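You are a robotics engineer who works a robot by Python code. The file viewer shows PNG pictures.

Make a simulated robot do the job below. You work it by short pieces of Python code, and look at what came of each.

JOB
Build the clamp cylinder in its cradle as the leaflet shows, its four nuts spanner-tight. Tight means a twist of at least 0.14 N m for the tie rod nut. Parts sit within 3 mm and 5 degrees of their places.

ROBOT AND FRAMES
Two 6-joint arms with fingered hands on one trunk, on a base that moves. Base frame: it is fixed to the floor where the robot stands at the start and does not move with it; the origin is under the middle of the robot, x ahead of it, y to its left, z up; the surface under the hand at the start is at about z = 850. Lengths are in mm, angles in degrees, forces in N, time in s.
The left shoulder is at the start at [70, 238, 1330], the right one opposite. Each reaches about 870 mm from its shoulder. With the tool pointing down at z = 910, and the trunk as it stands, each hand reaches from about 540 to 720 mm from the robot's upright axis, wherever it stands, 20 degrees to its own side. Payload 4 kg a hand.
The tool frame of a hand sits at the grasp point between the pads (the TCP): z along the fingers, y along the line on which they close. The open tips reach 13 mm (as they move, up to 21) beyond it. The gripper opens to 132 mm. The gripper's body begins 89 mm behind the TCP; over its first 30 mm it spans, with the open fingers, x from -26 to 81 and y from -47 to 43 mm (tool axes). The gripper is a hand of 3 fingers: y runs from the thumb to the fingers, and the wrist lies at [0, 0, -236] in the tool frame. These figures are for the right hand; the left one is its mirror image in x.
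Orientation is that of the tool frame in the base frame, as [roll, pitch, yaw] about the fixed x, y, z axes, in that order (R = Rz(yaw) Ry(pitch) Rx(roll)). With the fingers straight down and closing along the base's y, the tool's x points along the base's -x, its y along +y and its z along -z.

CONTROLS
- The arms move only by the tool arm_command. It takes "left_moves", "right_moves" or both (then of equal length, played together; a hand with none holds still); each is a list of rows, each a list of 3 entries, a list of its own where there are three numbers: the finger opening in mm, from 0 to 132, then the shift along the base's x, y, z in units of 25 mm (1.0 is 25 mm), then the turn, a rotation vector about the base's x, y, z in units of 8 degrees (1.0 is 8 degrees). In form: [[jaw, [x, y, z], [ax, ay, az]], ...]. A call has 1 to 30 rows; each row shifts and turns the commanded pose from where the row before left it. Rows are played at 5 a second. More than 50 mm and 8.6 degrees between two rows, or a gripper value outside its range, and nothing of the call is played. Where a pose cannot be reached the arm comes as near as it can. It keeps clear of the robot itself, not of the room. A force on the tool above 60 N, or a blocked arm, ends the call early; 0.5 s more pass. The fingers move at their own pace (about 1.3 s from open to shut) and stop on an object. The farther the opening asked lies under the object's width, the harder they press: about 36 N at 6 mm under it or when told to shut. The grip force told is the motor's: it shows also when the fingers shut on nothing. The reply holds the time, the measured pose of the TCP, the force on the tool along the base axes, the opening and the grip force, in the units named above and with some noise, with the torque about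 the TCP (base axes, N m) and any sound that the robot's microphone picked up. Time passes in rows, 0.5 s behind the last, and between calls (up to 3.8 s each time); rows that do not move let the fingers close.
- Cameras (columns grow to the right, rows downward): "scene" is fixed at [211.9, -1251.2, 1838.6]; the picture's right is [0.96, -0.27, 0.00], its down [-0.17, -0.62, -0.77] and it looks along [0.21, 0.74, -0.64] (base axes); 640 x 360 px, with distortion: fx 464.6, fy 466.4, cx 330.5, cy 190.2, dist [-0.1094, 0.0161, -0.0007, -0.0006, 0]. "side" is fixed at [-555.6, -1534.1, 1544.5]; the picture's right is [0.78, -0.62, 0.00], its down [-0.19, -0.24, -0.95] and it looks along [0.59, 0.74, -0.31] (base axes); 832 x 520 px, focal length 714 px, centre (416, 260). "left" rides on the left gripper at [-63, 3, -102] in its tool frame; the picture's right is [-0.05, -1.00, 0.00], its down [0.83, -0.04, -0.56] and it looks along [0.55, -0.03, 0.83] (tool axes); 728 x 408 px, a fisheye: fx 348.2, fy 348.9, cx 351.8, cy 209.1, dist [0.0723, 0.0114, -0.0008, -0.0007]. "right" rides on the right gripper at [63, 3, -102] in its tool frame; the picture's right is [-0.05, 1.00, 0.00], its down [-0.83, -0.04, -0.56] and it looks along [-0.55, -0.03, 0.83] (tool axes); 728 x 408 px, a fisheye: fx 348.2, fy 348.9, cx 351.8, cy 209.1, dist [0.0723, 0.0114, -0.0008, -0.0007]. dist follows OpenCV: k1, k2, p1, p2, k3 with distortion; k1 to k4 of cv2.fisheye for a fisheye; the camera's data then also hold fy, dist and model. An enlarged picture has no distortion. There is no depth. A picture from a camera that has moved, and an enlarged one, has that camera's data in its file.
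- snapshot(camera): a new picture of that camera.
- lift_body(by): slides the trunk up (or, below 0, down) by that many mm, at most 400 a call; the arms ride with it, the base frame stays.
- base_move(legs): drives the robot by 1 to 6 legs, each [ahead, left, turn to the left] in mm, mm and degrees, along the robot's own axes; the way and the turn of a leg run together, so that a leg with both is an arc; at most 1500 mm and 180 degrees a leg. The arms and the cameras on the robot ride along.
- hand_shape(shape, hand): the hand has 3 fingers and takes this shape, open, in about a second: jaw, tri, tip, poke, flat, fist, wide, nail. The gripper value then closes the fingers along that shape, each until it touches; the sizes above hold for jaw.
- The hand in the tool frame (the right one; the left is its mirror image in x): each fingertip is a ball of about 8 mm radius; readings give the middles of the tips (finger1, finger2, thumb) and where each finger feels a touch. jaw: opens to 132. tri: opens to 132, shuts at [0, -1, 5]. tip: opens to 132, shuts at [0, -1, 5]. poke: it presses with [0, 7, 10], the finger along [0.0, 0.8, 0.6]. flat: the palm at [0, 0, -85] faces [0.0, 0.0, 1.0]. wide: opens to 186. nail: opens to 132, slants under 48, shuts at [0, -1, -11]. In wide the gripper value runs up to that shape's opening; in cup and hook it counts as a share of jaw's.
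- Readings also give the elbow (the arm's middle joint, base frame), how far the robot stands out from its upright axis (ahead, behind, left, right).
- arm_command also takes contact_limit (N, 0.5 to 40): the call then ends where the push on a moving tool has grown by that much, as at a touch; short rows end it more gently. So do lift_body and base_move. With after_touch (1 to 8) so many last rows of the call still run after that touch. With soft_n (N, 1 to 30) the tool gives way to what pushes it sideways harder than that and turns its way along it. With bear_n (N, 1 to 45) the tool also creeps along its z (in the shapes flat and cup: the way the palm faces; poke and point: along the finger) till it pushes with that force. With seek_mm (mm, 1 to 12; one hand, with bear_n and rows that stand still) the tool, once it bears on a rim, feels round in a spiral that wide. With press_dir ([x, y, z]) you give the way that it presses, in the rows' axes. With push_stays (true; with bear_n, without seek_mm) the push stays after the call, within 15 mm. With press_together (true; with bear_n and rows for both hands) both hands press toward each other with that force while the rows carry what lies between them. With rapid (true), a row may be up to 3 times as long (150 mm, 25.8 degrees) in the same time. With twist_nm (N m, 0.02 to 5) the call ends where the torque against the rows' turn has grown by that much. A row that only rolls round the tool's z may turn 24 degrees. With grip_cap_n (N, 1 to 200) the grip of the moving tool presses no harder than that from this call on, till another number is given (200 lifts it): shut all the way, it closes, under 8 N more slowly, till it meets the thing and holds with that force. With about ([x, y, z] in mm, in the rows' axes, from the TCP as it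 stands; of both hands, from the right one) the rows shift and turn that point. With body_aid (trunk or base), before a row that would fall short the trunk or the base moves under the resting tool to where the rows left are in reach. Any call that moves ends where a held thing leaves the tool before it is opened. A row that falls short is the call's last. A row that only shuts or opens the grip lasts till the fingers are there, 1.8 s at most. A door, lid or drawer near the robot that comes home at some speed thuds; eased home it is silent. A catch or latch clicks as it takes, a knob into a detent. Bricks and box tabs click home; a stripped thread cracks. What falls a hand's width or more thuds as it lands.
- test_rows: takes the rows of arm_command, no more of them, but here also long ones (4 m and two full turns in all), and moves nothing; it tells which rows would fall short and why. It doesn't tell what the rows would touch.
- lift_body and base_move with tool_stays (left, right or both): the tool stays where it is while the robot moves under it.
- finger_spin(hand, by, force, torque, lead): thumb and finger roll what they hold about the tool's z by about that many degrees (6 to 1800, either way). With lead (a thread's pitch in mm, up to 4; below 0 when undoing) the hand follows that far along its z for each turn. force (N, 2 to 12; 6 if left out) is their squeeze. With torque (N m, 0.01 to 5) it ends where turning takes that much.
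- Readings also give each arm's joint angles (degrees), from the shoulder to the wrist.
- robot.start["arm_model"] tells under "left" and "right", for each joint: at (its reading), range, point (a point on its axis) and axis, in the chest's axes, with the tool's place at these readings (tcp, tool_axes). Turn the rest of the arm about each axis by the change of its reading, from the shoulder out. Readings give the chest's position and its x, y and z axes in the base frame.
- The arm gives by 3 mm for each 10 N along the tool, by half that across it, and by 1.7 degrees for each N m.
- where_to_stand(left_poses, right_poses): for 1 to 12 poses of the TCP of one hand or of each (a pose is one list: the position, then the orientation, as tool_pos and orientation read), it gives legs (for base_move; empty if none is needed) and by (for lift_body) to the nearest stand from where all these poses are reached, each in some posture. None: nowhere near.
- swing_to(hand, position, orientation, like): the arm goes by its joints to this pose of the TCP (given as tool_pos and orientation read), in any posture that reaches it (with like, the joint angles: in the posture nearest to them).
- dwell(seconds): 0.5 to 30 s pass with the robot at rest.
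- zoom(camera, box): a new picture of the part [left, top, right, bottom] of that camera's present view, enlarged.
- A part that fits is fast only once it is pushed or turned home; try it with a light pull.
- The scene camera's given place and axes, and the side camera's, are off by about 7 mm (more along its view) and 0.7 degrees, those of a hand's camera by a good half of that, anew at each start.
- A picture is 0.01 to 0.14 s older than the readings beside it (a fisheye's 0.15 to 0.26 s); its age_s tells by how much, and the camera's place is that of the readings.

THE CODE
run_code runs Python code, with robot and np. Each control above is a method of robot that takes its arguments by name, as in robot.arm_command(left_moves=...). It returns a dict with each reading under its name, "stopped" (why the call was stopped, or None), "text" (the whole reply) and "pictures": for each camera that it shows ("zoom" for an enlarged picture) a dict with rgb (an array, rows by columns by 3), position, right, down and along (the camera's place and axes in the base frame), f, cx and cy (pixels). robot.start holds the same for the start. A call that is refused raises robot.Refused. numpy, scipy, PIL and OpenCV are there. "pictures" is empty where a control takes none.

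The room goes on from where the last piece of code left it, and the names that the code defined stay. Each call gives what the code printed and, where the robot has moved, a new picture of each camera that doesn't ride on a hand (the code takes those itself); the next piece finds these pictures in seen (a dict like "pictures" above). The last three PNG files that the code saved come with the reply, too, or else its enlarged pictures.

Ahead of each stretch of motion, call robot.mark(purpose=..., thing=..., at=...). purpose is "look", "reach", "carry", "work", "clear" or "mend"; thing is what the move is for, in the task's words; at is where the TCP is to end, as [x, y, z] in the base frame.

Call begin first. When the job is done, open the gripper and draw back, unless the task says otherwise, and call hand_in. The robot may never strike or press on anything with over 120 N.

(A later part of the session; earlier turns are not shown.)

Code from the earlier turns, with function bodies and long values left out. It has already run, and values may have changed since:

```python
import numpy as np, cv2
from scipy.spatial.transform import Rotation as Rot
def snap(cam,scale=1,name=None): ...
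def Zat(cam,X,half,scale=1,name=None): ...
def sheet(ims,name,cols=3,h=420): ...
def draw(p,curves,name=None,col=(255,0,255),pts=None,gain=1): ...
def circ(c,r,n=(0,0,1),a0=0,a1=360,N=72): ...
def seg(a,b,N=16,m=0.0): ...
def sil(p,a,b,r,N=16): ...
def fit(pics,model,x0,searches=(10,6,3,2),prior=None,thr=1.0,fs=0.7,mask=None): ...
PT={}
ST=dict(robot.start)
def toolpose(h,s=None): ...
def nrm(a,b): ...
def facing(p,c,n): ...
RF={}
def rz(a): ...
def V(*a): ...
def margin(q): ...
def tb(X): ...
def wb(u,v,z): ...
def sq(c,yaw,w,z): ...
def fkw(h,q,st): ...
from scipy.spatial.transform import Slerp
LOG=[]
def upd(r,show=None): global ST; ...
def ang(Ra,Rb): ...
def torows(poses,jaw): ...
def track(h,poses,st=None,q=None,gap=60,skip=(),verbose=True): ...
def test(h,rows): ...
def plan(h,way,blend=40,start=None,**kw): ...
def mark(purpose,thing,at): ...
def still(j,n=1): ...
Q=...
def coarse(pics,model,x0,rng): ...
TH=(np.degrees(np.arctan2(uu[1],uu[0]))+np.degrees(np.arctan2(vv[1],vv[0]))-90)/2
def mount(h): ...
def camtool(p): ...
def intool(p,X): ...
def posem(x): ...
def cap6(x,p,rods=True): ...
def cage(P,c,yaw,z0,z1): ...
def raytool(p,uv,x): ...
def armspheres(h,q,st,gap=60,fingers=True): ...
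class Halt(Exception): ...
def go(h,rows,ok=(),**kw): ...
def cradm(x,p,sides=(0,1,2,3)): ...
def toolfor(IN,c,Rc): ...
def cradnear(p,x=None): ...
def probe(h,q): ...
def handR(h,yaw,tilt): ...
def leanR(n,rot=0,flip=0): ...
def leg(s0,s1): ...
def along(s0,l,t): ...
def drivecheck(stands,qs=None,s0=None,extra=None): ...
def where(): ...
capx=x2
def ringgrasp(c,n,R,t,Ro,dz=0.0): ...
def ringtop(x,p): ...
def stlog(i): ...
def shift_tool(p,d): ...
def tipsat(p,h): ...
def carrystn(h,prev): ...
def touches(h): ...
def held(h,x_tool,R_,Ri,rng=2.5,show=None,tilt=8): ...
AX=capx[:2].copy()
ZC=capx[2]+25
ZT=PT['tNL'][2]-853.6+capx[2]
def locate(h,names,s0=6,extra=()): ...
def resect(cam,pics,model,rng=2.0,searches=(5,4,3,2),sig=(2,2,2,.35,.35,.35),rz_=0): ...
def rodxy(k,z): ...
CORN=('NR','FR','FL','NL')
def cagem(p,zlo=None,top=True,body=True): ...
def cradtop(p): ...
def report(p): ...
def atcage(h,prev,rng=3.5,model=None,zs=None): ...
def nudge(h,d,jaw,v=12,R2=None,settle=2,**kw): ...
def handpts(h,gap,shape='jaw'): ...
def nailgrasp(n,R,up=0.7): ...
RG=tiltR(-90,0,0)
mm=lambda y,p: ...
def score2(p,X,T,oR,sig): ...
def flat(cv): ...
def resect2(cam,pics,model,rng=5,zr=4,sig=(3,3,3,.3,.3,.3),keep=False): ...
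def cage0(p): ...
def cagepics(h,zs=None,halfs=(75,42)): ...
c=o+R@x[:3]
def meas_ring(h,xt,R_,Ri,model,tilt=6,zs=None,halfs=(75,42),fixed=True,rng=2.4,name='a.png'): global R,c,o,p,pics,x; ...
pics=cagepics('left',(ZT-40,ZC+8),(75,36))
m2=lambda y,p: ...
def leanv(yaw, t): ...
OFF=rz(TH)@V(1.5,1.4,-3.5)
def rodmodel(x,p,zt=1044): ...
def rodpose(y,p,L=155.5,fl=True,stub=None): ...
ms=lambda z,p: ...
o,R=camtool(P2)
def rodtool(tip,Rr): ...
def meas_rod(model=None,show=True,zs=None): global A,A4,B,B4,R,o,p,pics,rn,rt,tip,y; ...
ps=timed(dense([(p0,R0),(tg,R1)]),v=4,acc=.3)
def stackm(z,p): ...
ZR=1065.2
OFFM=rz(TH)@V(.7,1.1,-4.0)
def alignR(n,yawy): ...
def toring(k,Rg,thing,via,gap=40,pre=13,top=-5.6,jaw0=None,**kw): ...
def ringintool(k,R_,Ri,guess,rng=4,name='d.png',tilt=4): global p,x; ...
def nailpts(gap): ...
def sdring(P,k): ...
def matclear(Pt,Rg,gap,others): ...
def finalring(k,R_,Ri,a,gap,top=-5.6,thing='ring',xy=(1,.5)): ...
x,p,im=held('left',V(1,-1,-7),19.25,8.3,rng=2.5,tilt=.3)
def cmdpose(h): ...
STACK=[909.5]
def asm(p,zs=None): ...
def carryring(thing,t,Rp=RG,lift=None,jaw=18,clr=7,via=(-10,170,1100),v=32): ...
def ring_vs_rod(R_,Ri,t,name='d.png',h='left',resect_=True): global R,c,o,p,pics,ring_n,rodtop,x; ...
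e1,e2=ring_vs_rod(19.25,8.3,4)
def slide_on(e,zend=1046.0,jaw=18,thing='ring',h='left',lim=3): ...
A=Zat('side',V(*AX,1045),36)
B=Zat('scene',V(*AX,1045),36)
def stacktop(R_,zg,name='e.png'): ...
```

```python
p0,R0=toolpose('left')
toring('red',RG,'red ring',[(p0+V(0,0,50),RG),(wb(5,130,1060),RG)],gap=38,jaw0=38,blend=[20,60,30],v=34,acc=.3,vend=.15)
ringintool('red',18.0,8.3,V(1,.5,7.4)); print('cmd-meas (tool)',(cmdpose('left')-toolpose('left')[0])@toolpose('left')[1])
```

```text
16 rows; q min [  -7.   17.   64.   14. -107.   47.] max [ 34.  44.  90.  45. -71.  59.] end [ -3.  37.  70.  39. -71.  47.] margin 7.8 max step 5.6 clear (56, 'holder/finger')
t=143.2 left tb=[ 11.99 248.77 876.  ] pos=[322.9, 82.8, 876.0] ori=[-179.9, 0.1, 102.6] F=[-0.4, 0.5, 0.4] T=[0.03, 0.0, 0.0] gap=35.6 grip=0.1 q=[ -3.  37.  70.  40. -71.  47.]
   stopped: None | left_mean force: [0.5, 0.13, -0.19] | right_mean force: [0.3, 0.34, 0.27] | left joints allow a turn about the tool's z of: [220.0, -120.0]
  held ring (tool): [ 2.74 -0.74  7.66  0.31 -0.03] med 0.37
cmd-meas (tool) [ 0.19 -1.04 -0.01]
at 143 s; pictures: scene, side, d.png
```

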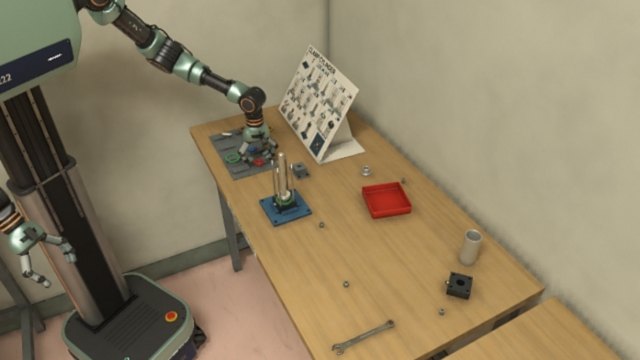

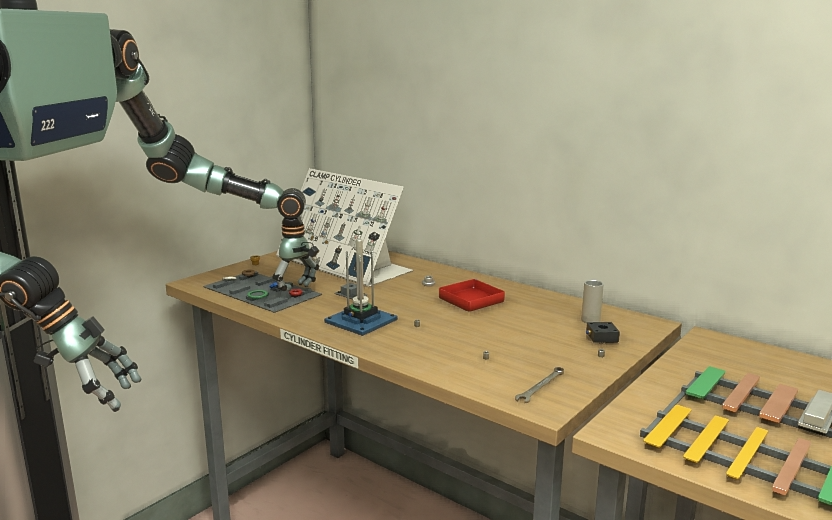

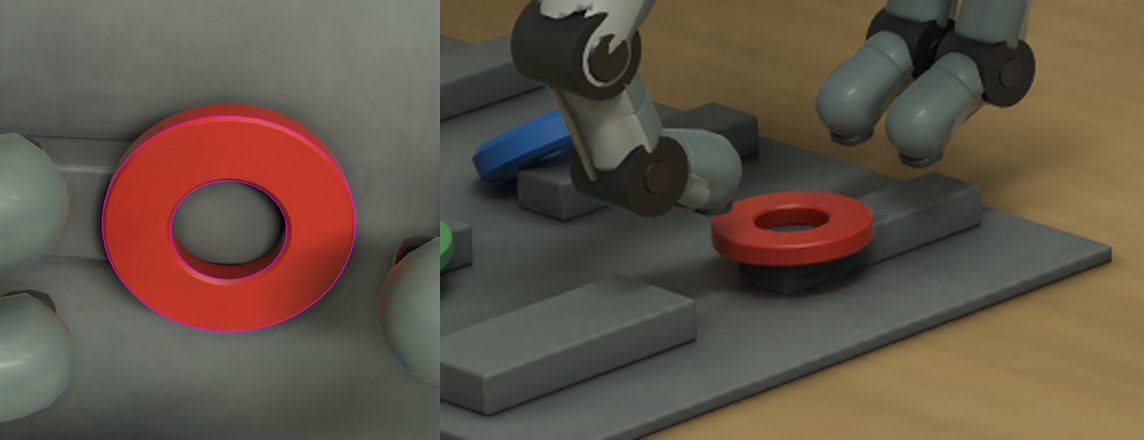

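```python
def finalring(k,R_,Ri,a,gap,top=-5.6,xy=(1,.3),align=False):
    p0,R0=toolpose('left'); res=cmdpose('left')-p0; c=p0+R0@x[:3]; n=-R0@nrm(x[3],x[4])
    Rg=Rot.from_rotvec(n*a,degrees=True).as_matrix()@R0
    if align: Rg=Rot.align_vectors([n],[-Rg[:,2]])[0].as_matrix()@Rg
    P=c-Rg@V(*xy,top)-0.8*res
    ps=plan('left',[(P+n*7,Rg),(P,Rg)] if ang(Rg,R0)>3 else [(P,Rg)],blend=3,v=6,w=7,acc=.4,vend=.3)
    go('left',torows(ps,gap)+still(gap,2))
    return ringintool(k,R_,Ri,V(*xy,top),rng=2.5)
def closering(k,R_,Ri,top,jaw=15,cap=5):
    if abs(x[0]-1)<2.2 and abs(x[1])<2.5 and abs(x[2]-top)<1.1:
        go('left',still(jaw,3),grip_cap_n=cap); print(ST['left_touch']); ringintool(k,R_,Ri,x[:3],rng=2.5); return True
    print('not closed'); return False
finalring('red',18,8.3,0,36,top=-6.0); closering('red',18,8.3,-6.0)
```

```text
t=144.7 left tb=[ 10.72 251.82 863.2 ] pos=[321.0, 85.5, 863.2] ori=[-179.9, 0.1, 102.6] F=[-0.5, 0.3, 0.2] T=[0.01, 0.0, 0.01] gap=36.3 grip=0.1 q=[ -3.  36.  67.  39. -69.  46.]
   stopped: None | left_mean force: [-0.2, -0.07, 0.33] | right_mean force: [-0.08, 0.01, 0.0] | left joints allow a turn about the tool's z of: [210.0, -120.0]
  held ring (tool): [-1.63  0.01 -5.91  0.24 -0.06] med 0.35
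not closed
at 145 s; pictures: scene, side, d.png
```

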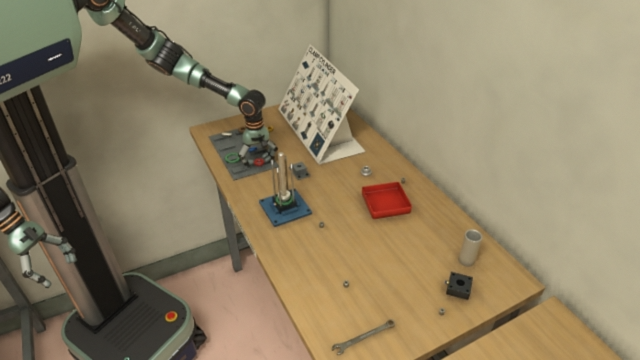

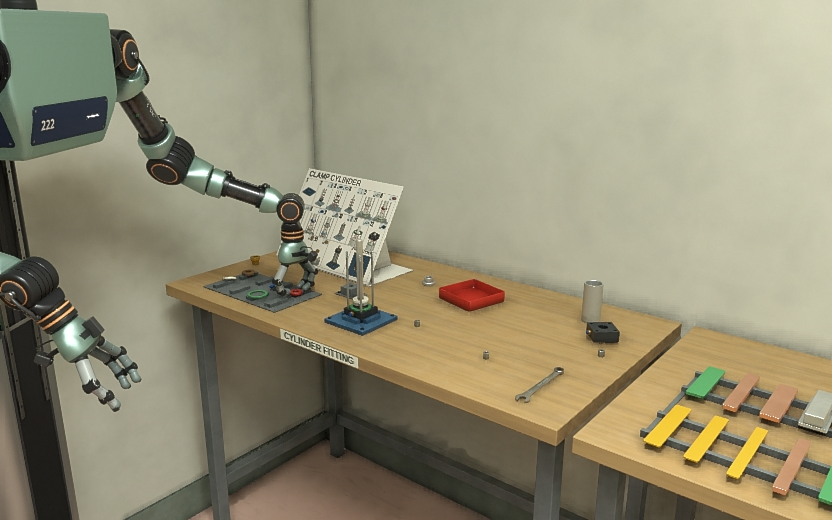

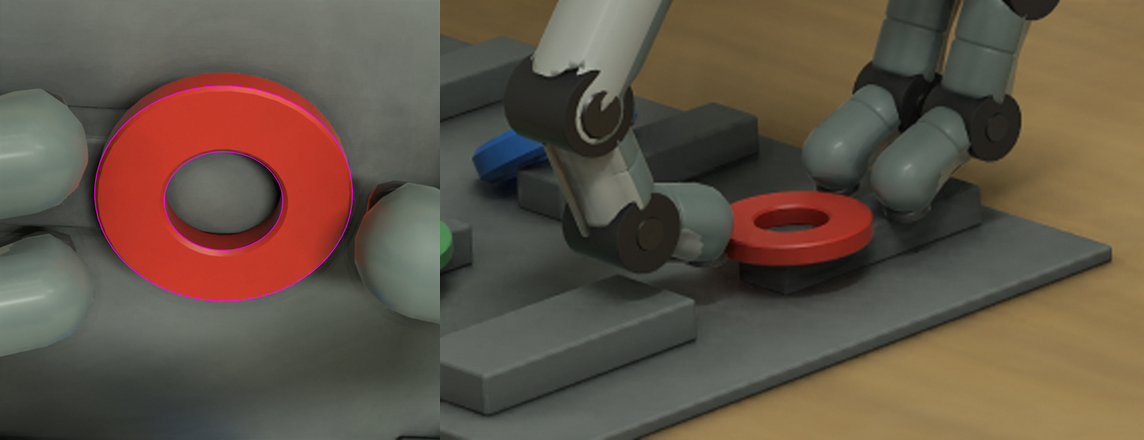

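```python
R0=toolpose('left')[1]
go('left',[[15,[float(a) for a in R0@V(-.8,0,0)/25],[0,0,0]]]+still(15,3),grip_cap_n=5); print(ST['left_touch']); ringintool('red',18,8.3,V(0,0,-6),rng=2.5,name='e.png')
def three(h='left'):
    t=ST.get(h+'_touch'); return h+'_touch' in LOG[-1] and not isinstance(t,str) and all(np.size(a)==3 for a in t)
if three() and abs(x[3])<4 and abs(x[4])<4:
    carryring('red ring',5,jaw=15,via=(0,130,1085)); e1,e2=ring_vs_rod(18,8.3,5)
```

```text
t=145.9 left tb=[  9.27 251.32 863.5 ] pos=[319.7, 84.7, 863.5] ori=[-179.9, 0.1, 102.6] F=[-0.5, 0.1, 0.5] T=[-0.04, 0.03, 0.02] gap=26.2 grip=4.2 q=[ -2.  36.  68.  39. -69.  46.]
   stopped: None | left_mean force: [-0.1, -0.31, -0.13] | left_touch: [[-8.5, 15.4, -4.4], [7.2, 14.1, -4.3], [-5.2, -18.9, -3.7]] | right_mean force: [-0.25, 0.04, -0.03] | left joints allow a turn about the tool's z of: [210.0, -120.0]
[[-8.5, 15.4, -4.4], [7.2, 14.1, -4.3], [-5.2, -18.9, -3.7]]
  held ring (tool): [-2.67 -1.49 -5.95 -1.37  2.25] med 0.38
  17 rows; q min [  -4.   18.   67.   16. -109.   45.] max [ 34.  42.  92.  42. -69.  61.] end [  34.   18.   69.   16. -104.   53.] margin 6.5 max step 5.5 clear (56, 'holder/finger')
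t=149.9 left tb=[   2.07    3.6  1067.  ] pos=[366.3, -158.7, 1067.0] ori=[-179.9, 0.0, 102.6] F=[0.5, 0.4, -0.5] T=[-0.01, 0.01, 0.0] gap=25.9 grip=4.9 q=[  33.   18.   70.   16. -104.   53.]
   stopped: None | left_mean force: [-0.13, -0.19, -0.27] | left_touch: [[-7.8, 16.0, -4.1], [7.7, 13.8, -3.8], [-5.1, -17.5, -2.9]] | right_mean force: [0.01, 0.31, 0.34] | left joints allow a turn about the tool's z of: [220.0, -110.0]
[[-7.8, 16.0, -4.1], [7.7, 13.8, -3.8], [-5.1, -17.5, -2.9]]
  station [ 3.16  2.3  -3.17  0.02 -0.08 -0.17] med 0.54
  held ring (tool): [-3.18 -0.68 -5.7  -0.91  4.18] med 0.49
  tool by camera tb [   0.83    2.61 1069.09] [179.87   0.03  90.19] reading tb [   2.07    3.6  1067.  ]
  rod - axis [-0.35 -0.97] | ring - rod: hand [ 0.49 -0.18  9.59] fixed [ 0.95 -0.65  9.71] | tilt deg [-1.02 -4.16] [-0.86 -4.47]
at 150 s; pictures: scene, side, e.png, d.png
```

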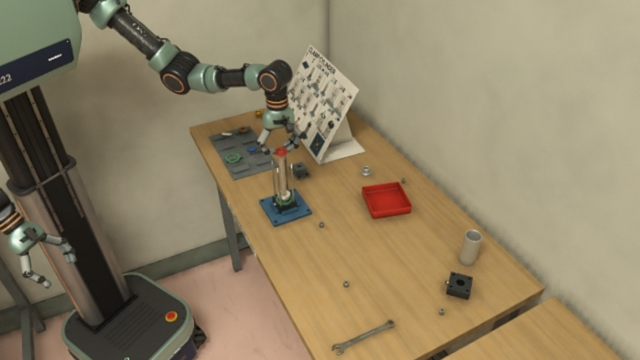

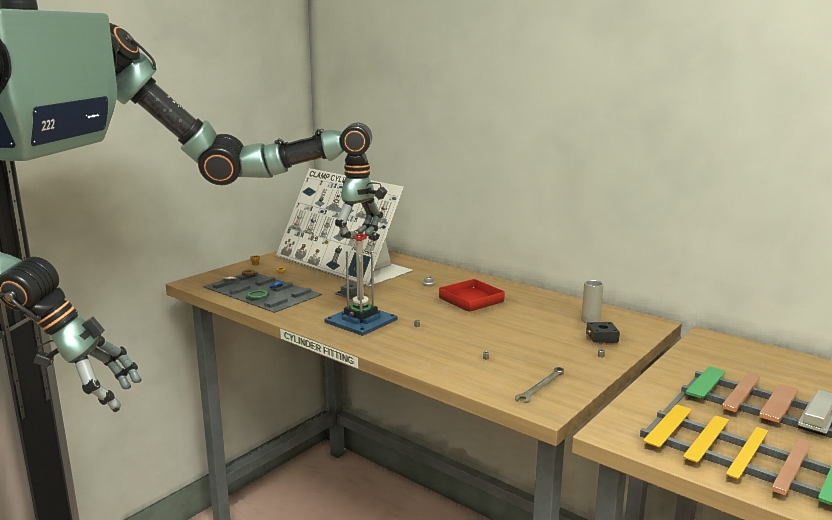

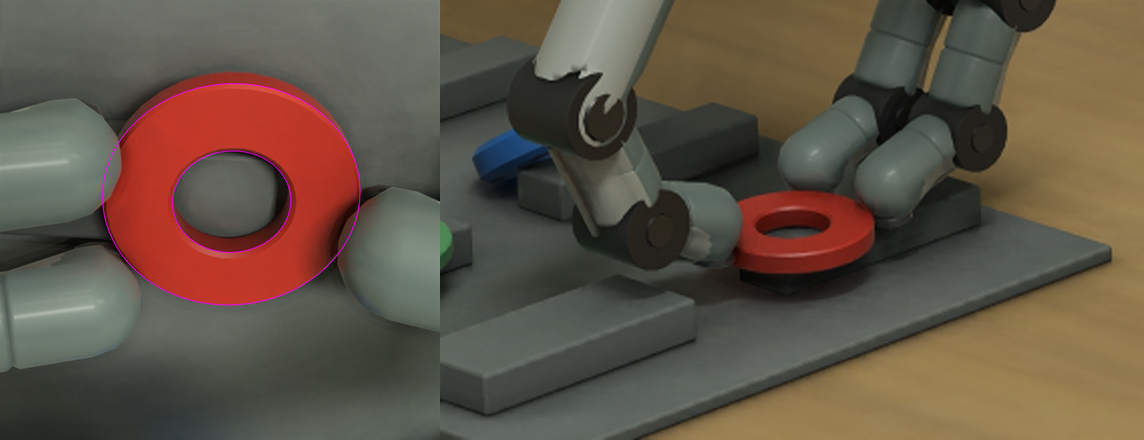

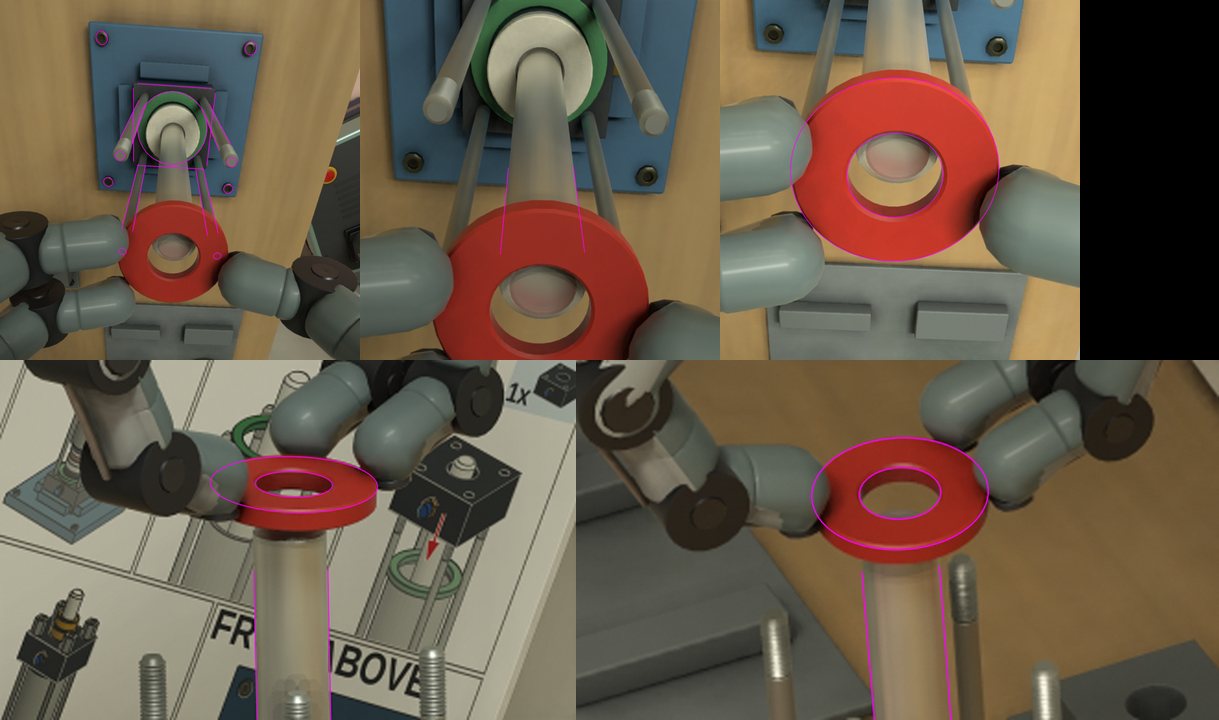

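```python
def slide_on(e,zend=1046.0,jaw=18,thing='ring',h='left',lim=3,n=None):
    p0,R0=toolpose(h); res=cmdpose(h)-p0; print('  cmd-meas',rz(-TH)@res)
    rv=V(0,0,0) if n is None else np.degrees(np.cross(n,V(0,0,1)))
    dR=Rot.from_rotvec(rv,degrees=True).as_matrix(); arm=R0@x[:3]
    d=-e-0.6*res+arm-dR@arm; d[2]=0; dz=zend-(ZR+e[2])-res[2]; mark('carry',thing,p0+d+V(0,0,dz))
    st_=[d*.6+V(0,0,-.5),d*.4+V(0,0,-1.5),V(0,0,-2.5),V(0,0,-3),V(0,0,-3.5)]; rest=dz+11; k=int(np.ceil(-rest/5)); st_+=[V(0,0,rest/k)]*k
    rv_=[rv*.6,rv*.4]+[rv*0]*(len(st_)-2)
    go(h,[[jaw,[float(a) for a in s_/25],[float(a) for a in r_/8]] for s_,r_ in zip(st_,rv_)],contact_limit=lim); print(ST[h+'_touch'])
slide_on((e1+e2)/2,zend=1047,jaw=15,thing='red ring',n=ring_n)
snap('left'); x,p,im=held('left',x[:3],18,8.3,rng=1.5,tilt=6); A=Zat('side',V(*AX,1045),36); sheet([im,A],'d.png',2,360)
if three() and -8<x[2]<-4:
    mark('clear','red ring',toolpose('left')[0]); go('left',still(38,2)); STACK.append(stacktop(18,918.3))
n=nrm(*RF['w2'][3:5]); RW2=alignR(n,-45)
for a in(-30,-20,-10,0,10,20,30):
    Rg=Rot.from_rotvec(n*a,degrees=True).as_matrix()@RW2; Pt=RF['w2'][:3]-Rg@V(1,.5,-5.6)
    print(a,[matclear(Pt,Rg,g,('brown',)) for g in(38,29)])
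```

```text
cmd-meas [ 1.42 -0.31 -0.19]
t=152.1 left tb=[   2.51    6.07 1038.8 ] pos=[366.2, -156.2, 1038.8] ori=[-178.9, 4.3, 102.7] F=[-0.4, 0.7, -0.5] T=[-0.02, -0.02, 0.01] gap=25.9 grip=4.7 q=[ 30.  20.  70.  21. -98.  53.]
   stopped: None | left_touch: [[-7.3, 16.2, -4.6], [7.5, 13.7, -3.9], [-4.7, -18.2, -2.6]] | left joints allow a turn about the tool's z of: [220.0, -110.0]
[[-7.3, 16.2, -4.6], [7.5, 13.7, -3.9], [-4.7, -18.2, -2.6]]
  held ring (tool): [-3.33 -0.5  -6.04 -0.19  2.8 ] med 0.52
t=153.6 left tb=[   2.69    5.92 1039.2 ] pos=[366.4, -156.3, 1039.2] ori=[-178.9, 4.3, 102.7] F=[-0.1, 0.3, 0.3] T=[-0.03, 0.0, -0.05] gap=37.7 grip=0.1 q=[ 30.  20.  70.  21. -98.  53.]
   stopped: None | left_mean force: [-0.03, -0.06, -0.03] | right_mean force: [0.07, 0.06, -0.33] | left joints allow a turn about the tool's z of: [220.0, -110.0] | heard: thud
  stack top [918.59] med 0.67
-30 [{'mat': 3.1, 'rib': 5.7, 'brown': 17.5}, {'mat': 4.1, 'rib': 6.0, 'brown': 16.3}]
-20 [{'mat': 5.3, 'rib': 1.8, 'brown': 10.1}, {'mat': 6.0, 'rib': 2.7, 'brown': 9.9}]
-10 [{'mat': 6.8, 'rib': -1.4, 'brown': 3.4}, {'mat': 6.4, 'rib': -0.3, 'brown': 3.9}]
0 [{'mat': 4.9, 'rib': -4.1, 'brown': -3.9}, {'mat': 4.9, 'rib': -2.8, 'brown': -3.9}]
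10 [{'mat': 2.6, 'rib': -6.1, 'brown': -8.7}, {'mat': 3.0, 'rib': -4.7, 'brown': -8.4}]
20 [{'mat': 0.6, 'rib': -5.6, 'brown': -11.9}, {'mat': 1.3, 'rib': -4.0, 'brown': -9.7}]
30 [{'mat': -1.1, 'rib': -3.6, 'brown': -10.8}, {'mat': -0.1, 'rib': -2.6, 'brown': -9.8}]
at 154 s; pictures: scene, side, d.png, e.png
```

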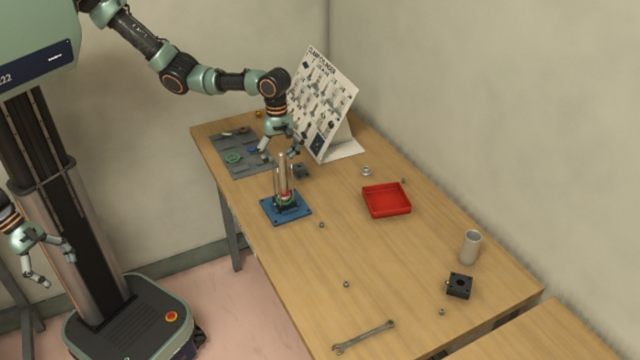

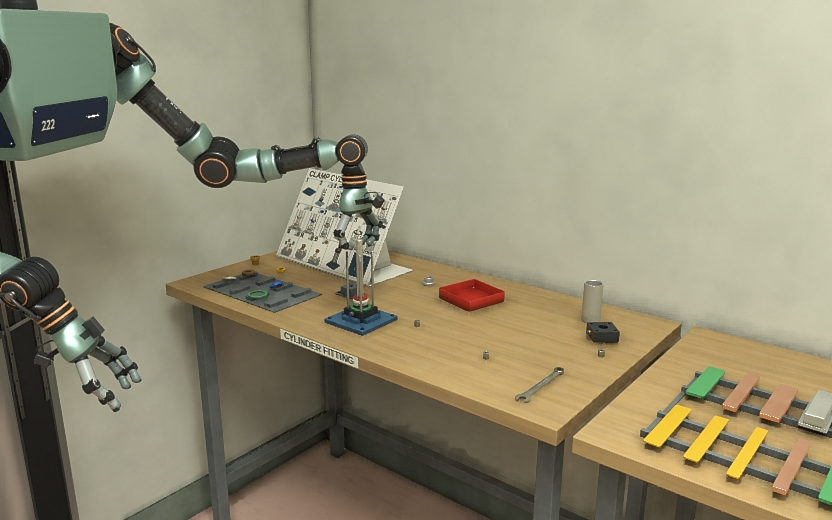

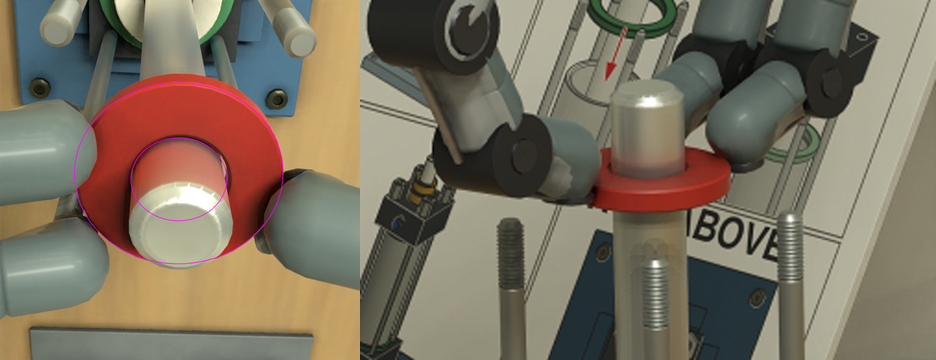

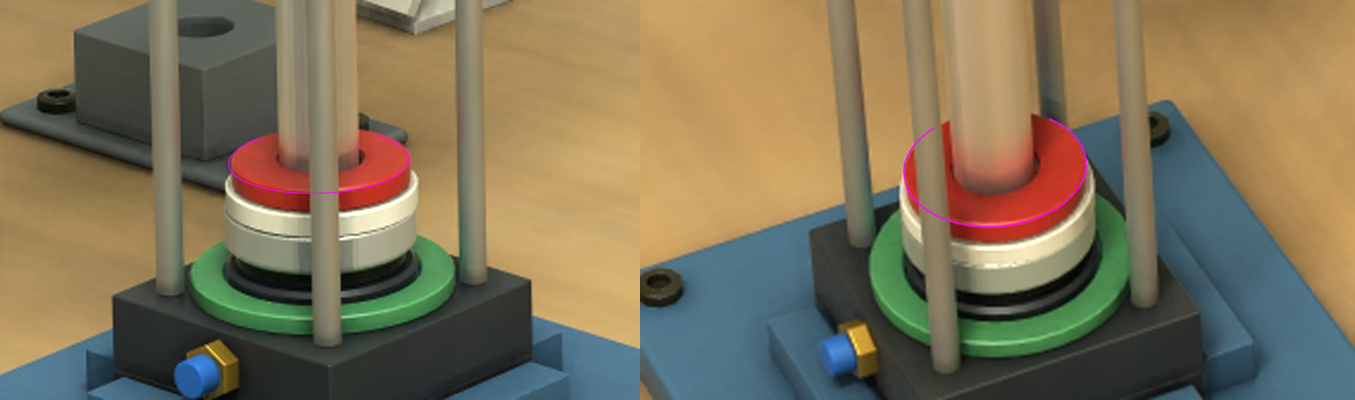

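```python
RW2=Rot.from_rotvec(nrm(*RF['w2'][3:5])*-27,degrees=True).as_matrix()@alignR(nrm(*RF['w2'][3:5]),-45)
p0,R0=toolpose('left'); n=-RW2[:,2]; P=RF['w2'][:3]-RW2@V(1,.5,-5.6)+OFFM
via=[(p0+V(0,0,50),R0),(wb(-20,200,1070),Slerp([0,1],Rot.from_matrix([R0,RW2]))(.35).as_matrix())]
ps=plan('left',via+[(P+n*45,RW2),(P+n*17,RW2)],blend=[20,80,22],v=34,acc=.3,vend=.15); Q=track('left',ps,gap=38,skip=('cage','prod')); print(np.round(Q[-8:])); test('left',torows(ps,38))
```

```text
unreachable at 10 [ -20.03  244.32 1043.76]
Traceback (most recent call last):
  File "code134", line 4, in <module>
    ps=plan('left',via+[(P+n*45,RW2),(P+n*17,RW2)],blend=[20,80,22],v=34,acc=.3,vend=.15); Q=track('left',ps,gap=38,skip=('cage','prod')); print(np.round(Q[-8:])); test('left',torows(ps,38))
                                                                                                                                                          ~^^^^^
TypeError: 'NoneType' object is not subscriptable
at 154 s; pictures: none, as the robot has not moved
```

```python
sl=Slerp([0,1],Rot.from_matrix([R0,RW2]))
via=[(p0+V(0,0,50),R0),(wb(5,95,1075),sl(.05).as_matrix()),(wb(0,300,950),sl(.45).as_matrix())]
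ps=plan('left',via+[(P+n*45,RW2),(P+n*17,RW2)],blend=[20,50,80,22],v=34,acc=.3,vend=.15); Q=track('left',ps,gap=38,skip=('cage','prod')); print(np.round(Q[::2])); test('left',torows(ps,38))
```

```text
22 rows; q min [ -43.   20.   42.   21. -105.  -78.] max [ 31.  68.  93. 121. -44.  56.] end [-27.  54.  42. 113. -65. -78.] margin 10.2 max step 16.4 clear (58, 'wallL/upper')
[[  30.   20.   69.   21.  -97.   53.]
 [  31.   21.   72.   22. -102.   54.]
 [  24.   29.   83.   31. -104.   55.]
 [  11.   40.   91.   45.  -96.   55.]
 [  -3.   51.   93.   57.  -82.   48.]
 [ -17.   60.   92.   69.  -66.   37.]
 [ -30.   66.   87.   83.  -52.   19.]
 [ -39.   68.   81.  101.  -44.   -9.]
 [ -43.   67.   70.  117.  -47.  -41.]
 [ -39.   62.   57.  121.  -56.  -64.]
 [ -32.   57.   45.  117.  -64.  -78.]
 [ -27.   54.   42.  113.  -65.  -78.]]
  test: every row is in reach
left fingertips at the last pose, as now bent (base frame): [[239.0, 280.0, 899.0], [258.0, 292.0, 889.0], [215.0, 328.0, 883.0]]
at 154 s; pictures: scene, side
```

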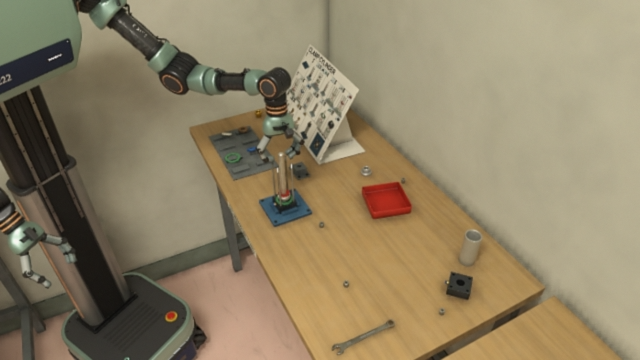

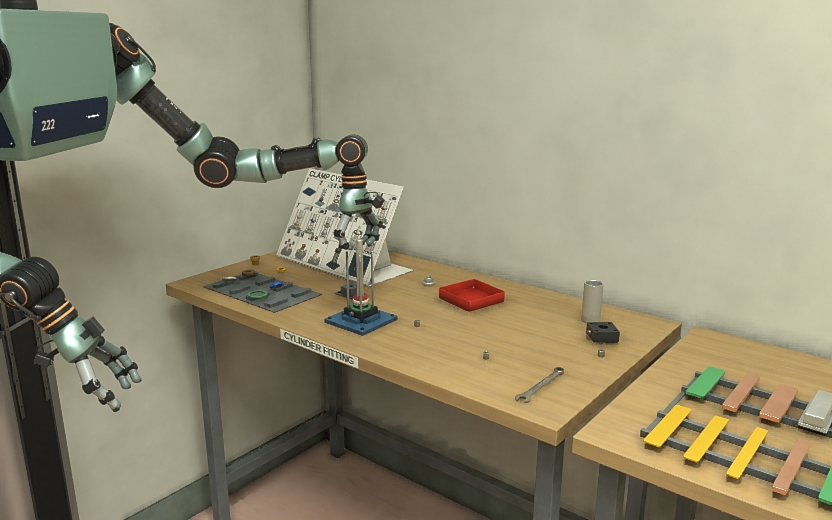

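```python
mark('reach','second white ring',P)
go('left',torows(ps,38)+still(38,3))
snap('left'); x,p,im=held('left',V(1,.5,11.4),19.25,8.3,rng=5,tilt=8)
A=Zat('side',RF['w2'][:3],50); p0,R0=toolpose('left'); print('cmd-meas (tool)',(cmdpose('left')-p0)@R0)
c=p0-OFFM+R0@x[:3]; n=-R0@nrm(x[3],x[4]); print(tb(c),rz(-TH)@n,tb(RF['w2'][:3]))
sheet([im,A,snap('left')],'d.png',3,400)
```

```text
t=159.1 left tb=[-31.89 483.23 878.  ] pos=[229.3, 302.2, 878.0] ori=[166.7, 24.0, 32.7] F=[-1.0, 0.0, 0.2] T=[0.01, -0.03, 0.01] gap=38.0 grip=0.1 q=[-30.  54.  44. 114. -63. -77.]
   stopped: None | left_mean force: [-0.07, -0.09, -0.12] | right_mean force: [-0.1, -0.06, 0.37] | left joints allow a turn about the tool's z of: [90.0, -250.0]
  held ring (tool): [ 3.33 -1.42 10.56 -1.07 -1.73] med 0.26
cmd-meas (tool) [ 0.07  0.61 -0.98]
[-33.42 480.71 870.96] [0.31 0.38 0.87] [-33.32 480.07 871.91]
at 159 s; pictures: scene, side, d.png
```

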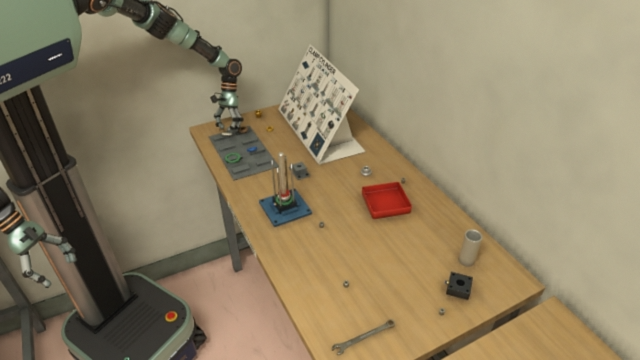

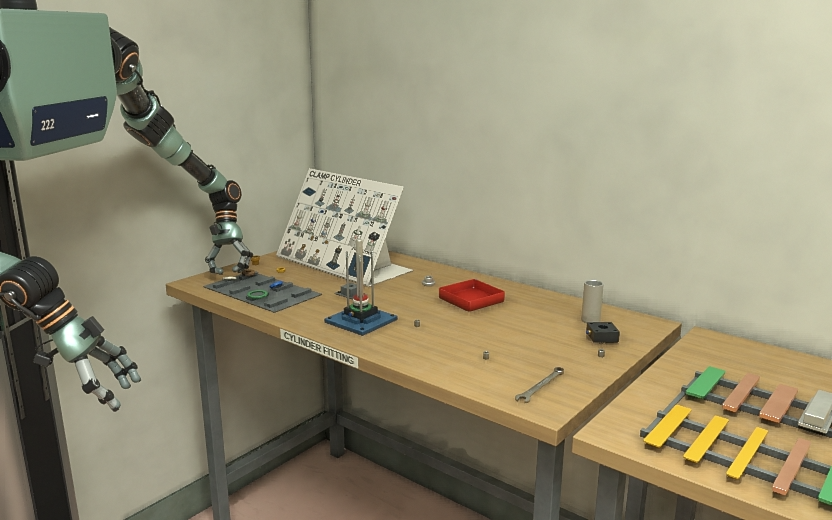

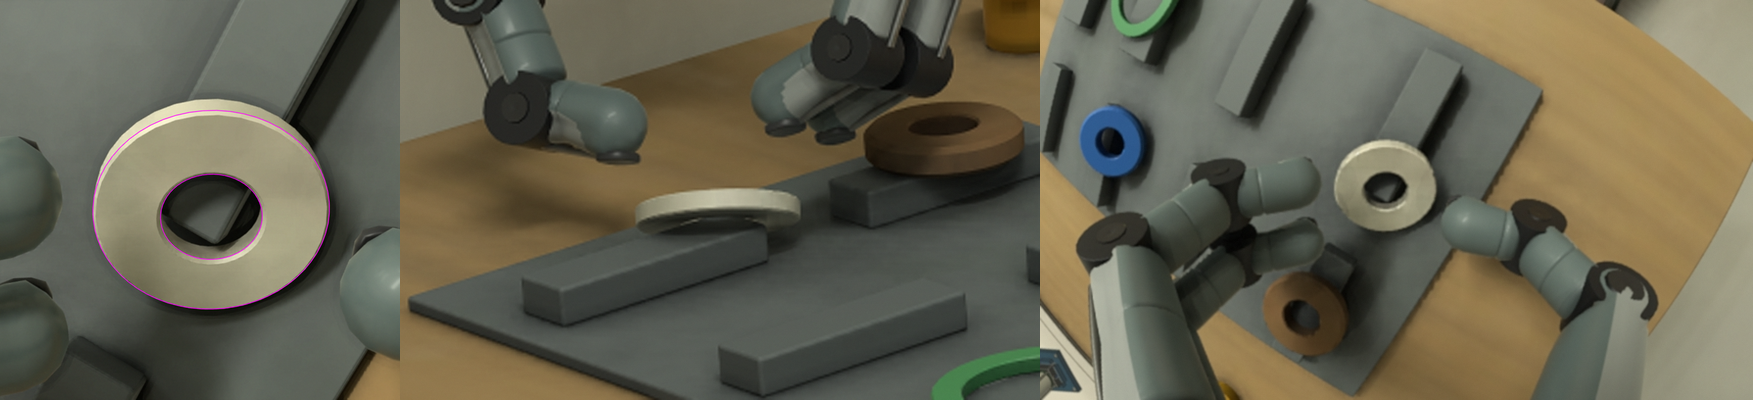

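```python
RF['w2'][:3]=c; RF['w2'][3:5]=np.degrees(Rot.align_vectors([n],[V(0,0,1)])[0].as_rotvec())[:2]; RF['w2'][5:]=RF['w1'][5:]
Rg=Rot.align_vectors([n],[-R0[:,2]])[0].as_matrix()@R0; print(matclear(c-Rg@V(1,.5,-5.6),Rg,37,('brown',)))
def soften(d):
    m=np.linalg.norm(d); return d*max(.55,1-1.2/max(m,1e-6))
def finalring(k,R_,Ri,a,gap,top=-5.6,xy=(.8,.3),align=False,short=0.6):
    p0,R0=toolpose('left'); res=cmdpose('left')-p0; c=p0+R0@x[:3]; n=-R0@nrm(x[3],x[4])
    Rg=Rot.from_rotvec(n*a,degrees=True).as_matrix()@R0
    if align: Rg=Rot.align_vectors([n],[-Rg[:,2]])[0].as_matrix()@Rg
    D=(c-Rg@V(*xy,top)-0.8*res-p0)@R0; D[:2]=soften(D[:2]); D[2]-=short; P=p0+R0@D; print('  move (tool)',D)
    ps=plan('left',[(P+n*7,Rg),(P,Rg)] if ang(Rg,R0)>4 else [(P,Rg)],blend=3,v=6,w=7,acc=.4,vend=.3)
    go('left',torows(ps,gap)+still(gap,2))
    return ringintool(k,R_,Ri,V(*xy,top),rng=2.5)
def closering(k,R_,Ri,top,jaw=15,cap=5):
    if abs(x[0]-.8)<1.6 and abs(x[1])<2.3 and abs(x[2]-top)<1.0 and np.hypot(x[3],x[4])<4:
        go('left',still(jaw,3),grip_cap_n=cap); print(ST['left_touch']); ringintool(k,R_,Ri,x[:3],rng=2.5); return True
    print('not closed'); return False
finalring('w2',19.25,8.3,0,38,align=True); closering('w2',19.25,8.3,-5.6,jaw=18)
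```

```text
{'mat': 2.2, 'rib': 3.7, 'brown': 13.8}
  move (tool) [ 1.42 -1.29 16.32]
t=160.8 left tb=[-33.44 478.56 862.  ] pos=[228.8, 297.3, 862.0] ori=[165.5, 25.3, 32.2] F=[0.0, -0.2, -0.6] T=[0.0, 0.02, 0.01] gap=38.0 grip=0.1 q=[-21.  50.  34. 109. -68. -82.]
   stopped: None | left_mean force: [0.0, 0.06, 0.01] | right_mean force: [-0.05, 0.21, 0.01] | left joints allow a turn about the tool's z of: [90.0, -250.0]
  held ring (tool): [ 0.31 -0.55 -5.25  0.13 -0.03] med 0.29
t=162.2 left tb=[-33.34 478.54 862.2 ] pos=[228.9, 297.3, 862.2] ori=[165.5, 25.3, 32.2] F=[-0.3, 0.4, 0.1] T=[0.01, -0.01, 0.03] gap=28.1 grip=3.7 q=[-21.  50.  34. 110. -68. -82.]
   stopped: None | left_mean force: [0.09, -0.17, 0.54] | left_touch: [[-7.4, 15.9, -2.6], [7.7, 15.6, -3.0], [-3.0, -19.8, -3.9]] | right_mean force: [0.03, -0.01, -0.09] | left joints allow a turn about the tool's z of: [90.0, -250.0]
[[-7.4, 15.9, -2.6], [7.7, 15.6, -3.0], [-3.0, -19.8, -3.9]]
  held ring (tool): [ 0.48 -1.67 -5.41 -0.02  0.59] med 0.28
at 162 s; pictures: scene, side, d.png
```

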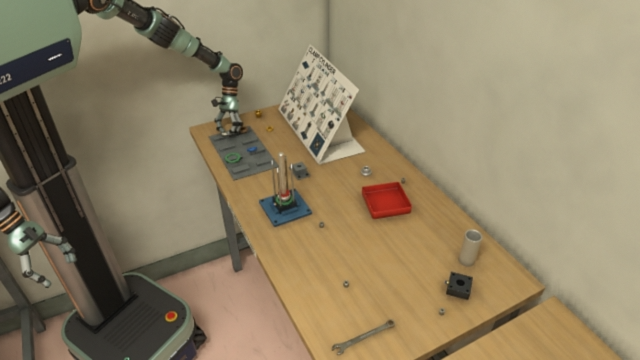

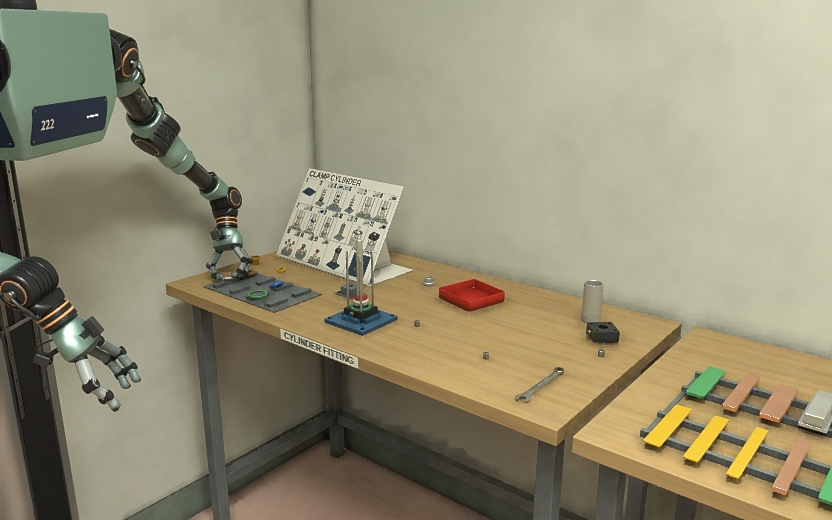

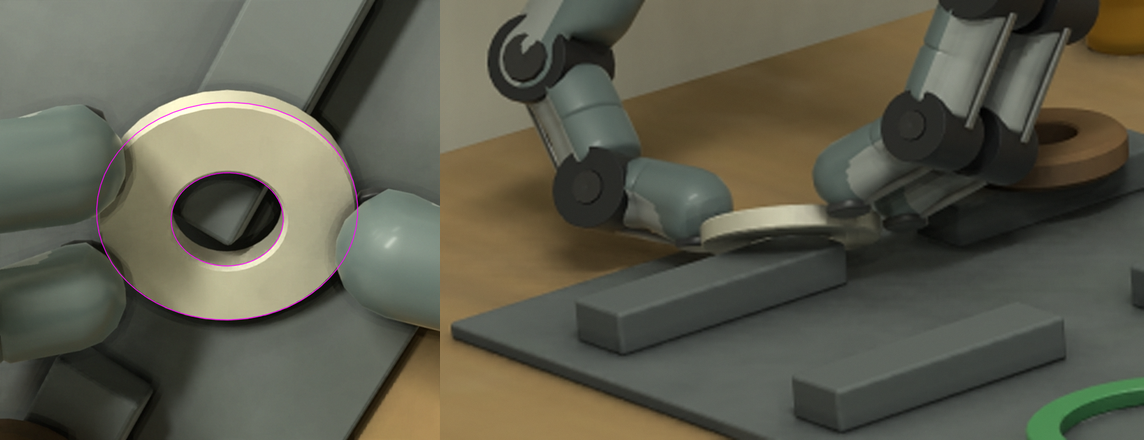

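```python
def carryring(thing,t,Rp=RG,lift=None,jaw=18,clr=8,via=(((0,300,950),.55),((2,95,1085),.95)),v=32,blend=(12,80,50,15)):
    p0,R0=toolpose('left'); n=-R0[:,2]; lift=(n+V(0,0,1))/2*22 if lift is None else lift
    tgt=V(*AX,ZR+clr+t)-Rp@x[:3]+OFF; sl=Slerp([0,1],Rot.from_matrix([R0,Rp]))
    ps=plan('left',[(p0+lift,R0)]+[(wb(*a),sl(f).as_matrix()) for a,f in via]+[(tgt+V(0,0,15),Rp),(tgt,Rp)],blend=list(blend),v=v,acc=.22,vend=.15)
    Q=track('left',ps,gap=30,skip=('cage','prod')); assert Q is not None and min(margin(q) for q in Q)>2
    mark('carry',thing,tgt); go('left',torows(ps,jaw)+still(jaw,2)); print(ST['left_touch'])
carryring('second white ring',4); e1,e2=ring_vs_rod(19.25,8.3,4)
```

```text
22 rows; q min [ -40.   18.   32.   15. -108.  -83.] max [ 34.  67.  95. 116. -44.  55.] end [  34.   18.   69.   15. -104.   53.] margin 7.3 max step 16.9 clear (60, 'wallL/upper')
t=167.9 left tb=[   2.87    3.53 1069.5 ] pos=[367.1, -158.6, 1069.5] ori=[-179.9, 0.1, 102.3] F=[-0.4, -0.2, -0.1] T=[0.01, 0.03, -0.01] gap=27.2 grip=4.9 q=[  33.   18.   70.   16. -105.   53.]
   stopped: None | left_mean force: [0.29, -0.06, -0.04] | left_touch: [[-7.9, 16.2, -3.4], [7.4, 16.3, -4.4], [-3.7, -20.4, -3.0]] | right_mean force: [-0.02, 0.28, -0.11] | left joints allow a turn about the tool's z of: [220.0, -110.0]
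[[-7.9, 16.2, -3.4], [7.4, 16.3, -4.4], [-3.7, -20.4, -3.0]]
  station [ 3.9  -0.82 -3.76  0.37  0.03 -0.07] med 0.53
  held ring (tool): [ 0.59 -1.8  -5.15 -1.33 -0.31] med 0.3
  tool by camera tb [  -0.33   -0.48 1071.18] [-179.89    0.28   89.93] reading tb [   2.87    3.53 1069.5 ]
  rod - axis [-0.47 -1.01] | ring - rod: hand [-1.66  0.57 11.13] fixed [-1.26  2.11 11.78] | tilt deg [-1.22  0.59] [-1.31  0.4 ]
at 168 s; pictures: scene, side, d.png
```

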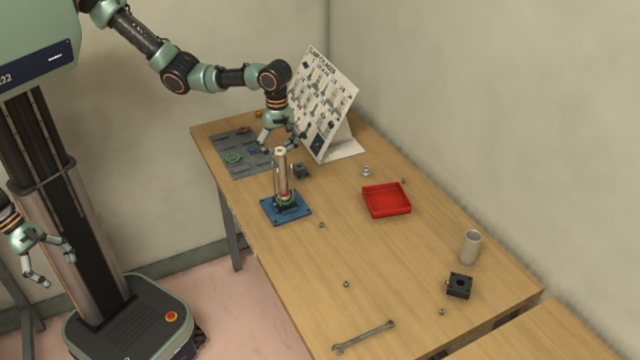

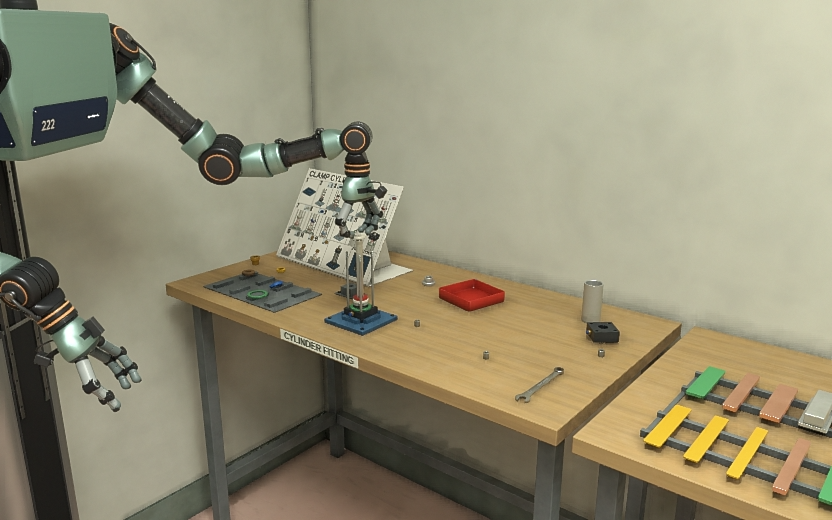

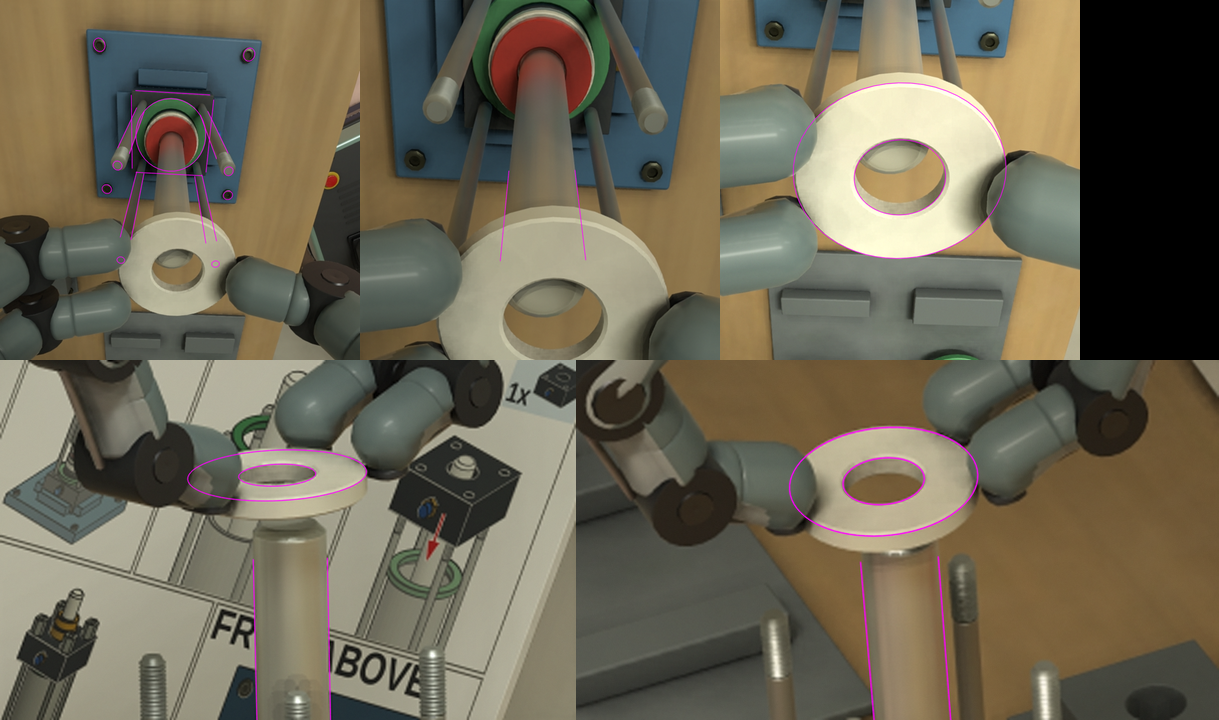

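```python
print('cmd',tb(cmdpose('left')))
upd(robot.dwell(seconds=1.0),['left']); print('cmd',tb(cmdpose('left')))
e1,e2=ring_vs_rod(19.25,8.3,4)
```

```text
cmd [   1.39    1.44 1068.68]
t=168.9 left tb=[   2.66    3.47 1069.4 ] pos=[366.9, -158.7, 1069.4] ori=[-179.9, 0.1, 102.3] F=[1.1, -0.3, -0.3] T=[0.0, -0.05, 0.01] gap=27.2 grip=5.0 q=[  33.   18.   70.   16. -105.   53.]
   stopped: None | left_mean force: [-0.08, -0.07, -0.09] | left_touch: [[-7.2, 15.3, -2.9], [6.8, 15.9, -4.5], [-2.6, -19.9, -3.2]] | right_mean force: [0.18, 0.0, 0.03]
cmd [   1.39    1.44 1068.68]
  station [ 4.28  0.02 -3.04  0.11 -0.14 -0.17] med 0.52
  held ring (tool): [ 0.58 -1.79 -5.12 -1.33 -0.33] med 0.27
  tool by camera tb [  -0.53    1.04 1071.25] [179.93  -0.01  89.9 ] reading tb [   2.66    3.47 1069.4 ]
  rod - axis [-0.36 -0.89] | ring - rod: hand [-1.98  1.94 11.17] fixed [-1.52  1.93 11.73] | tilt deg [-1.4   0.33] [-1.35  0.31]
at 169 s; pictures: scene, side, d.png
```

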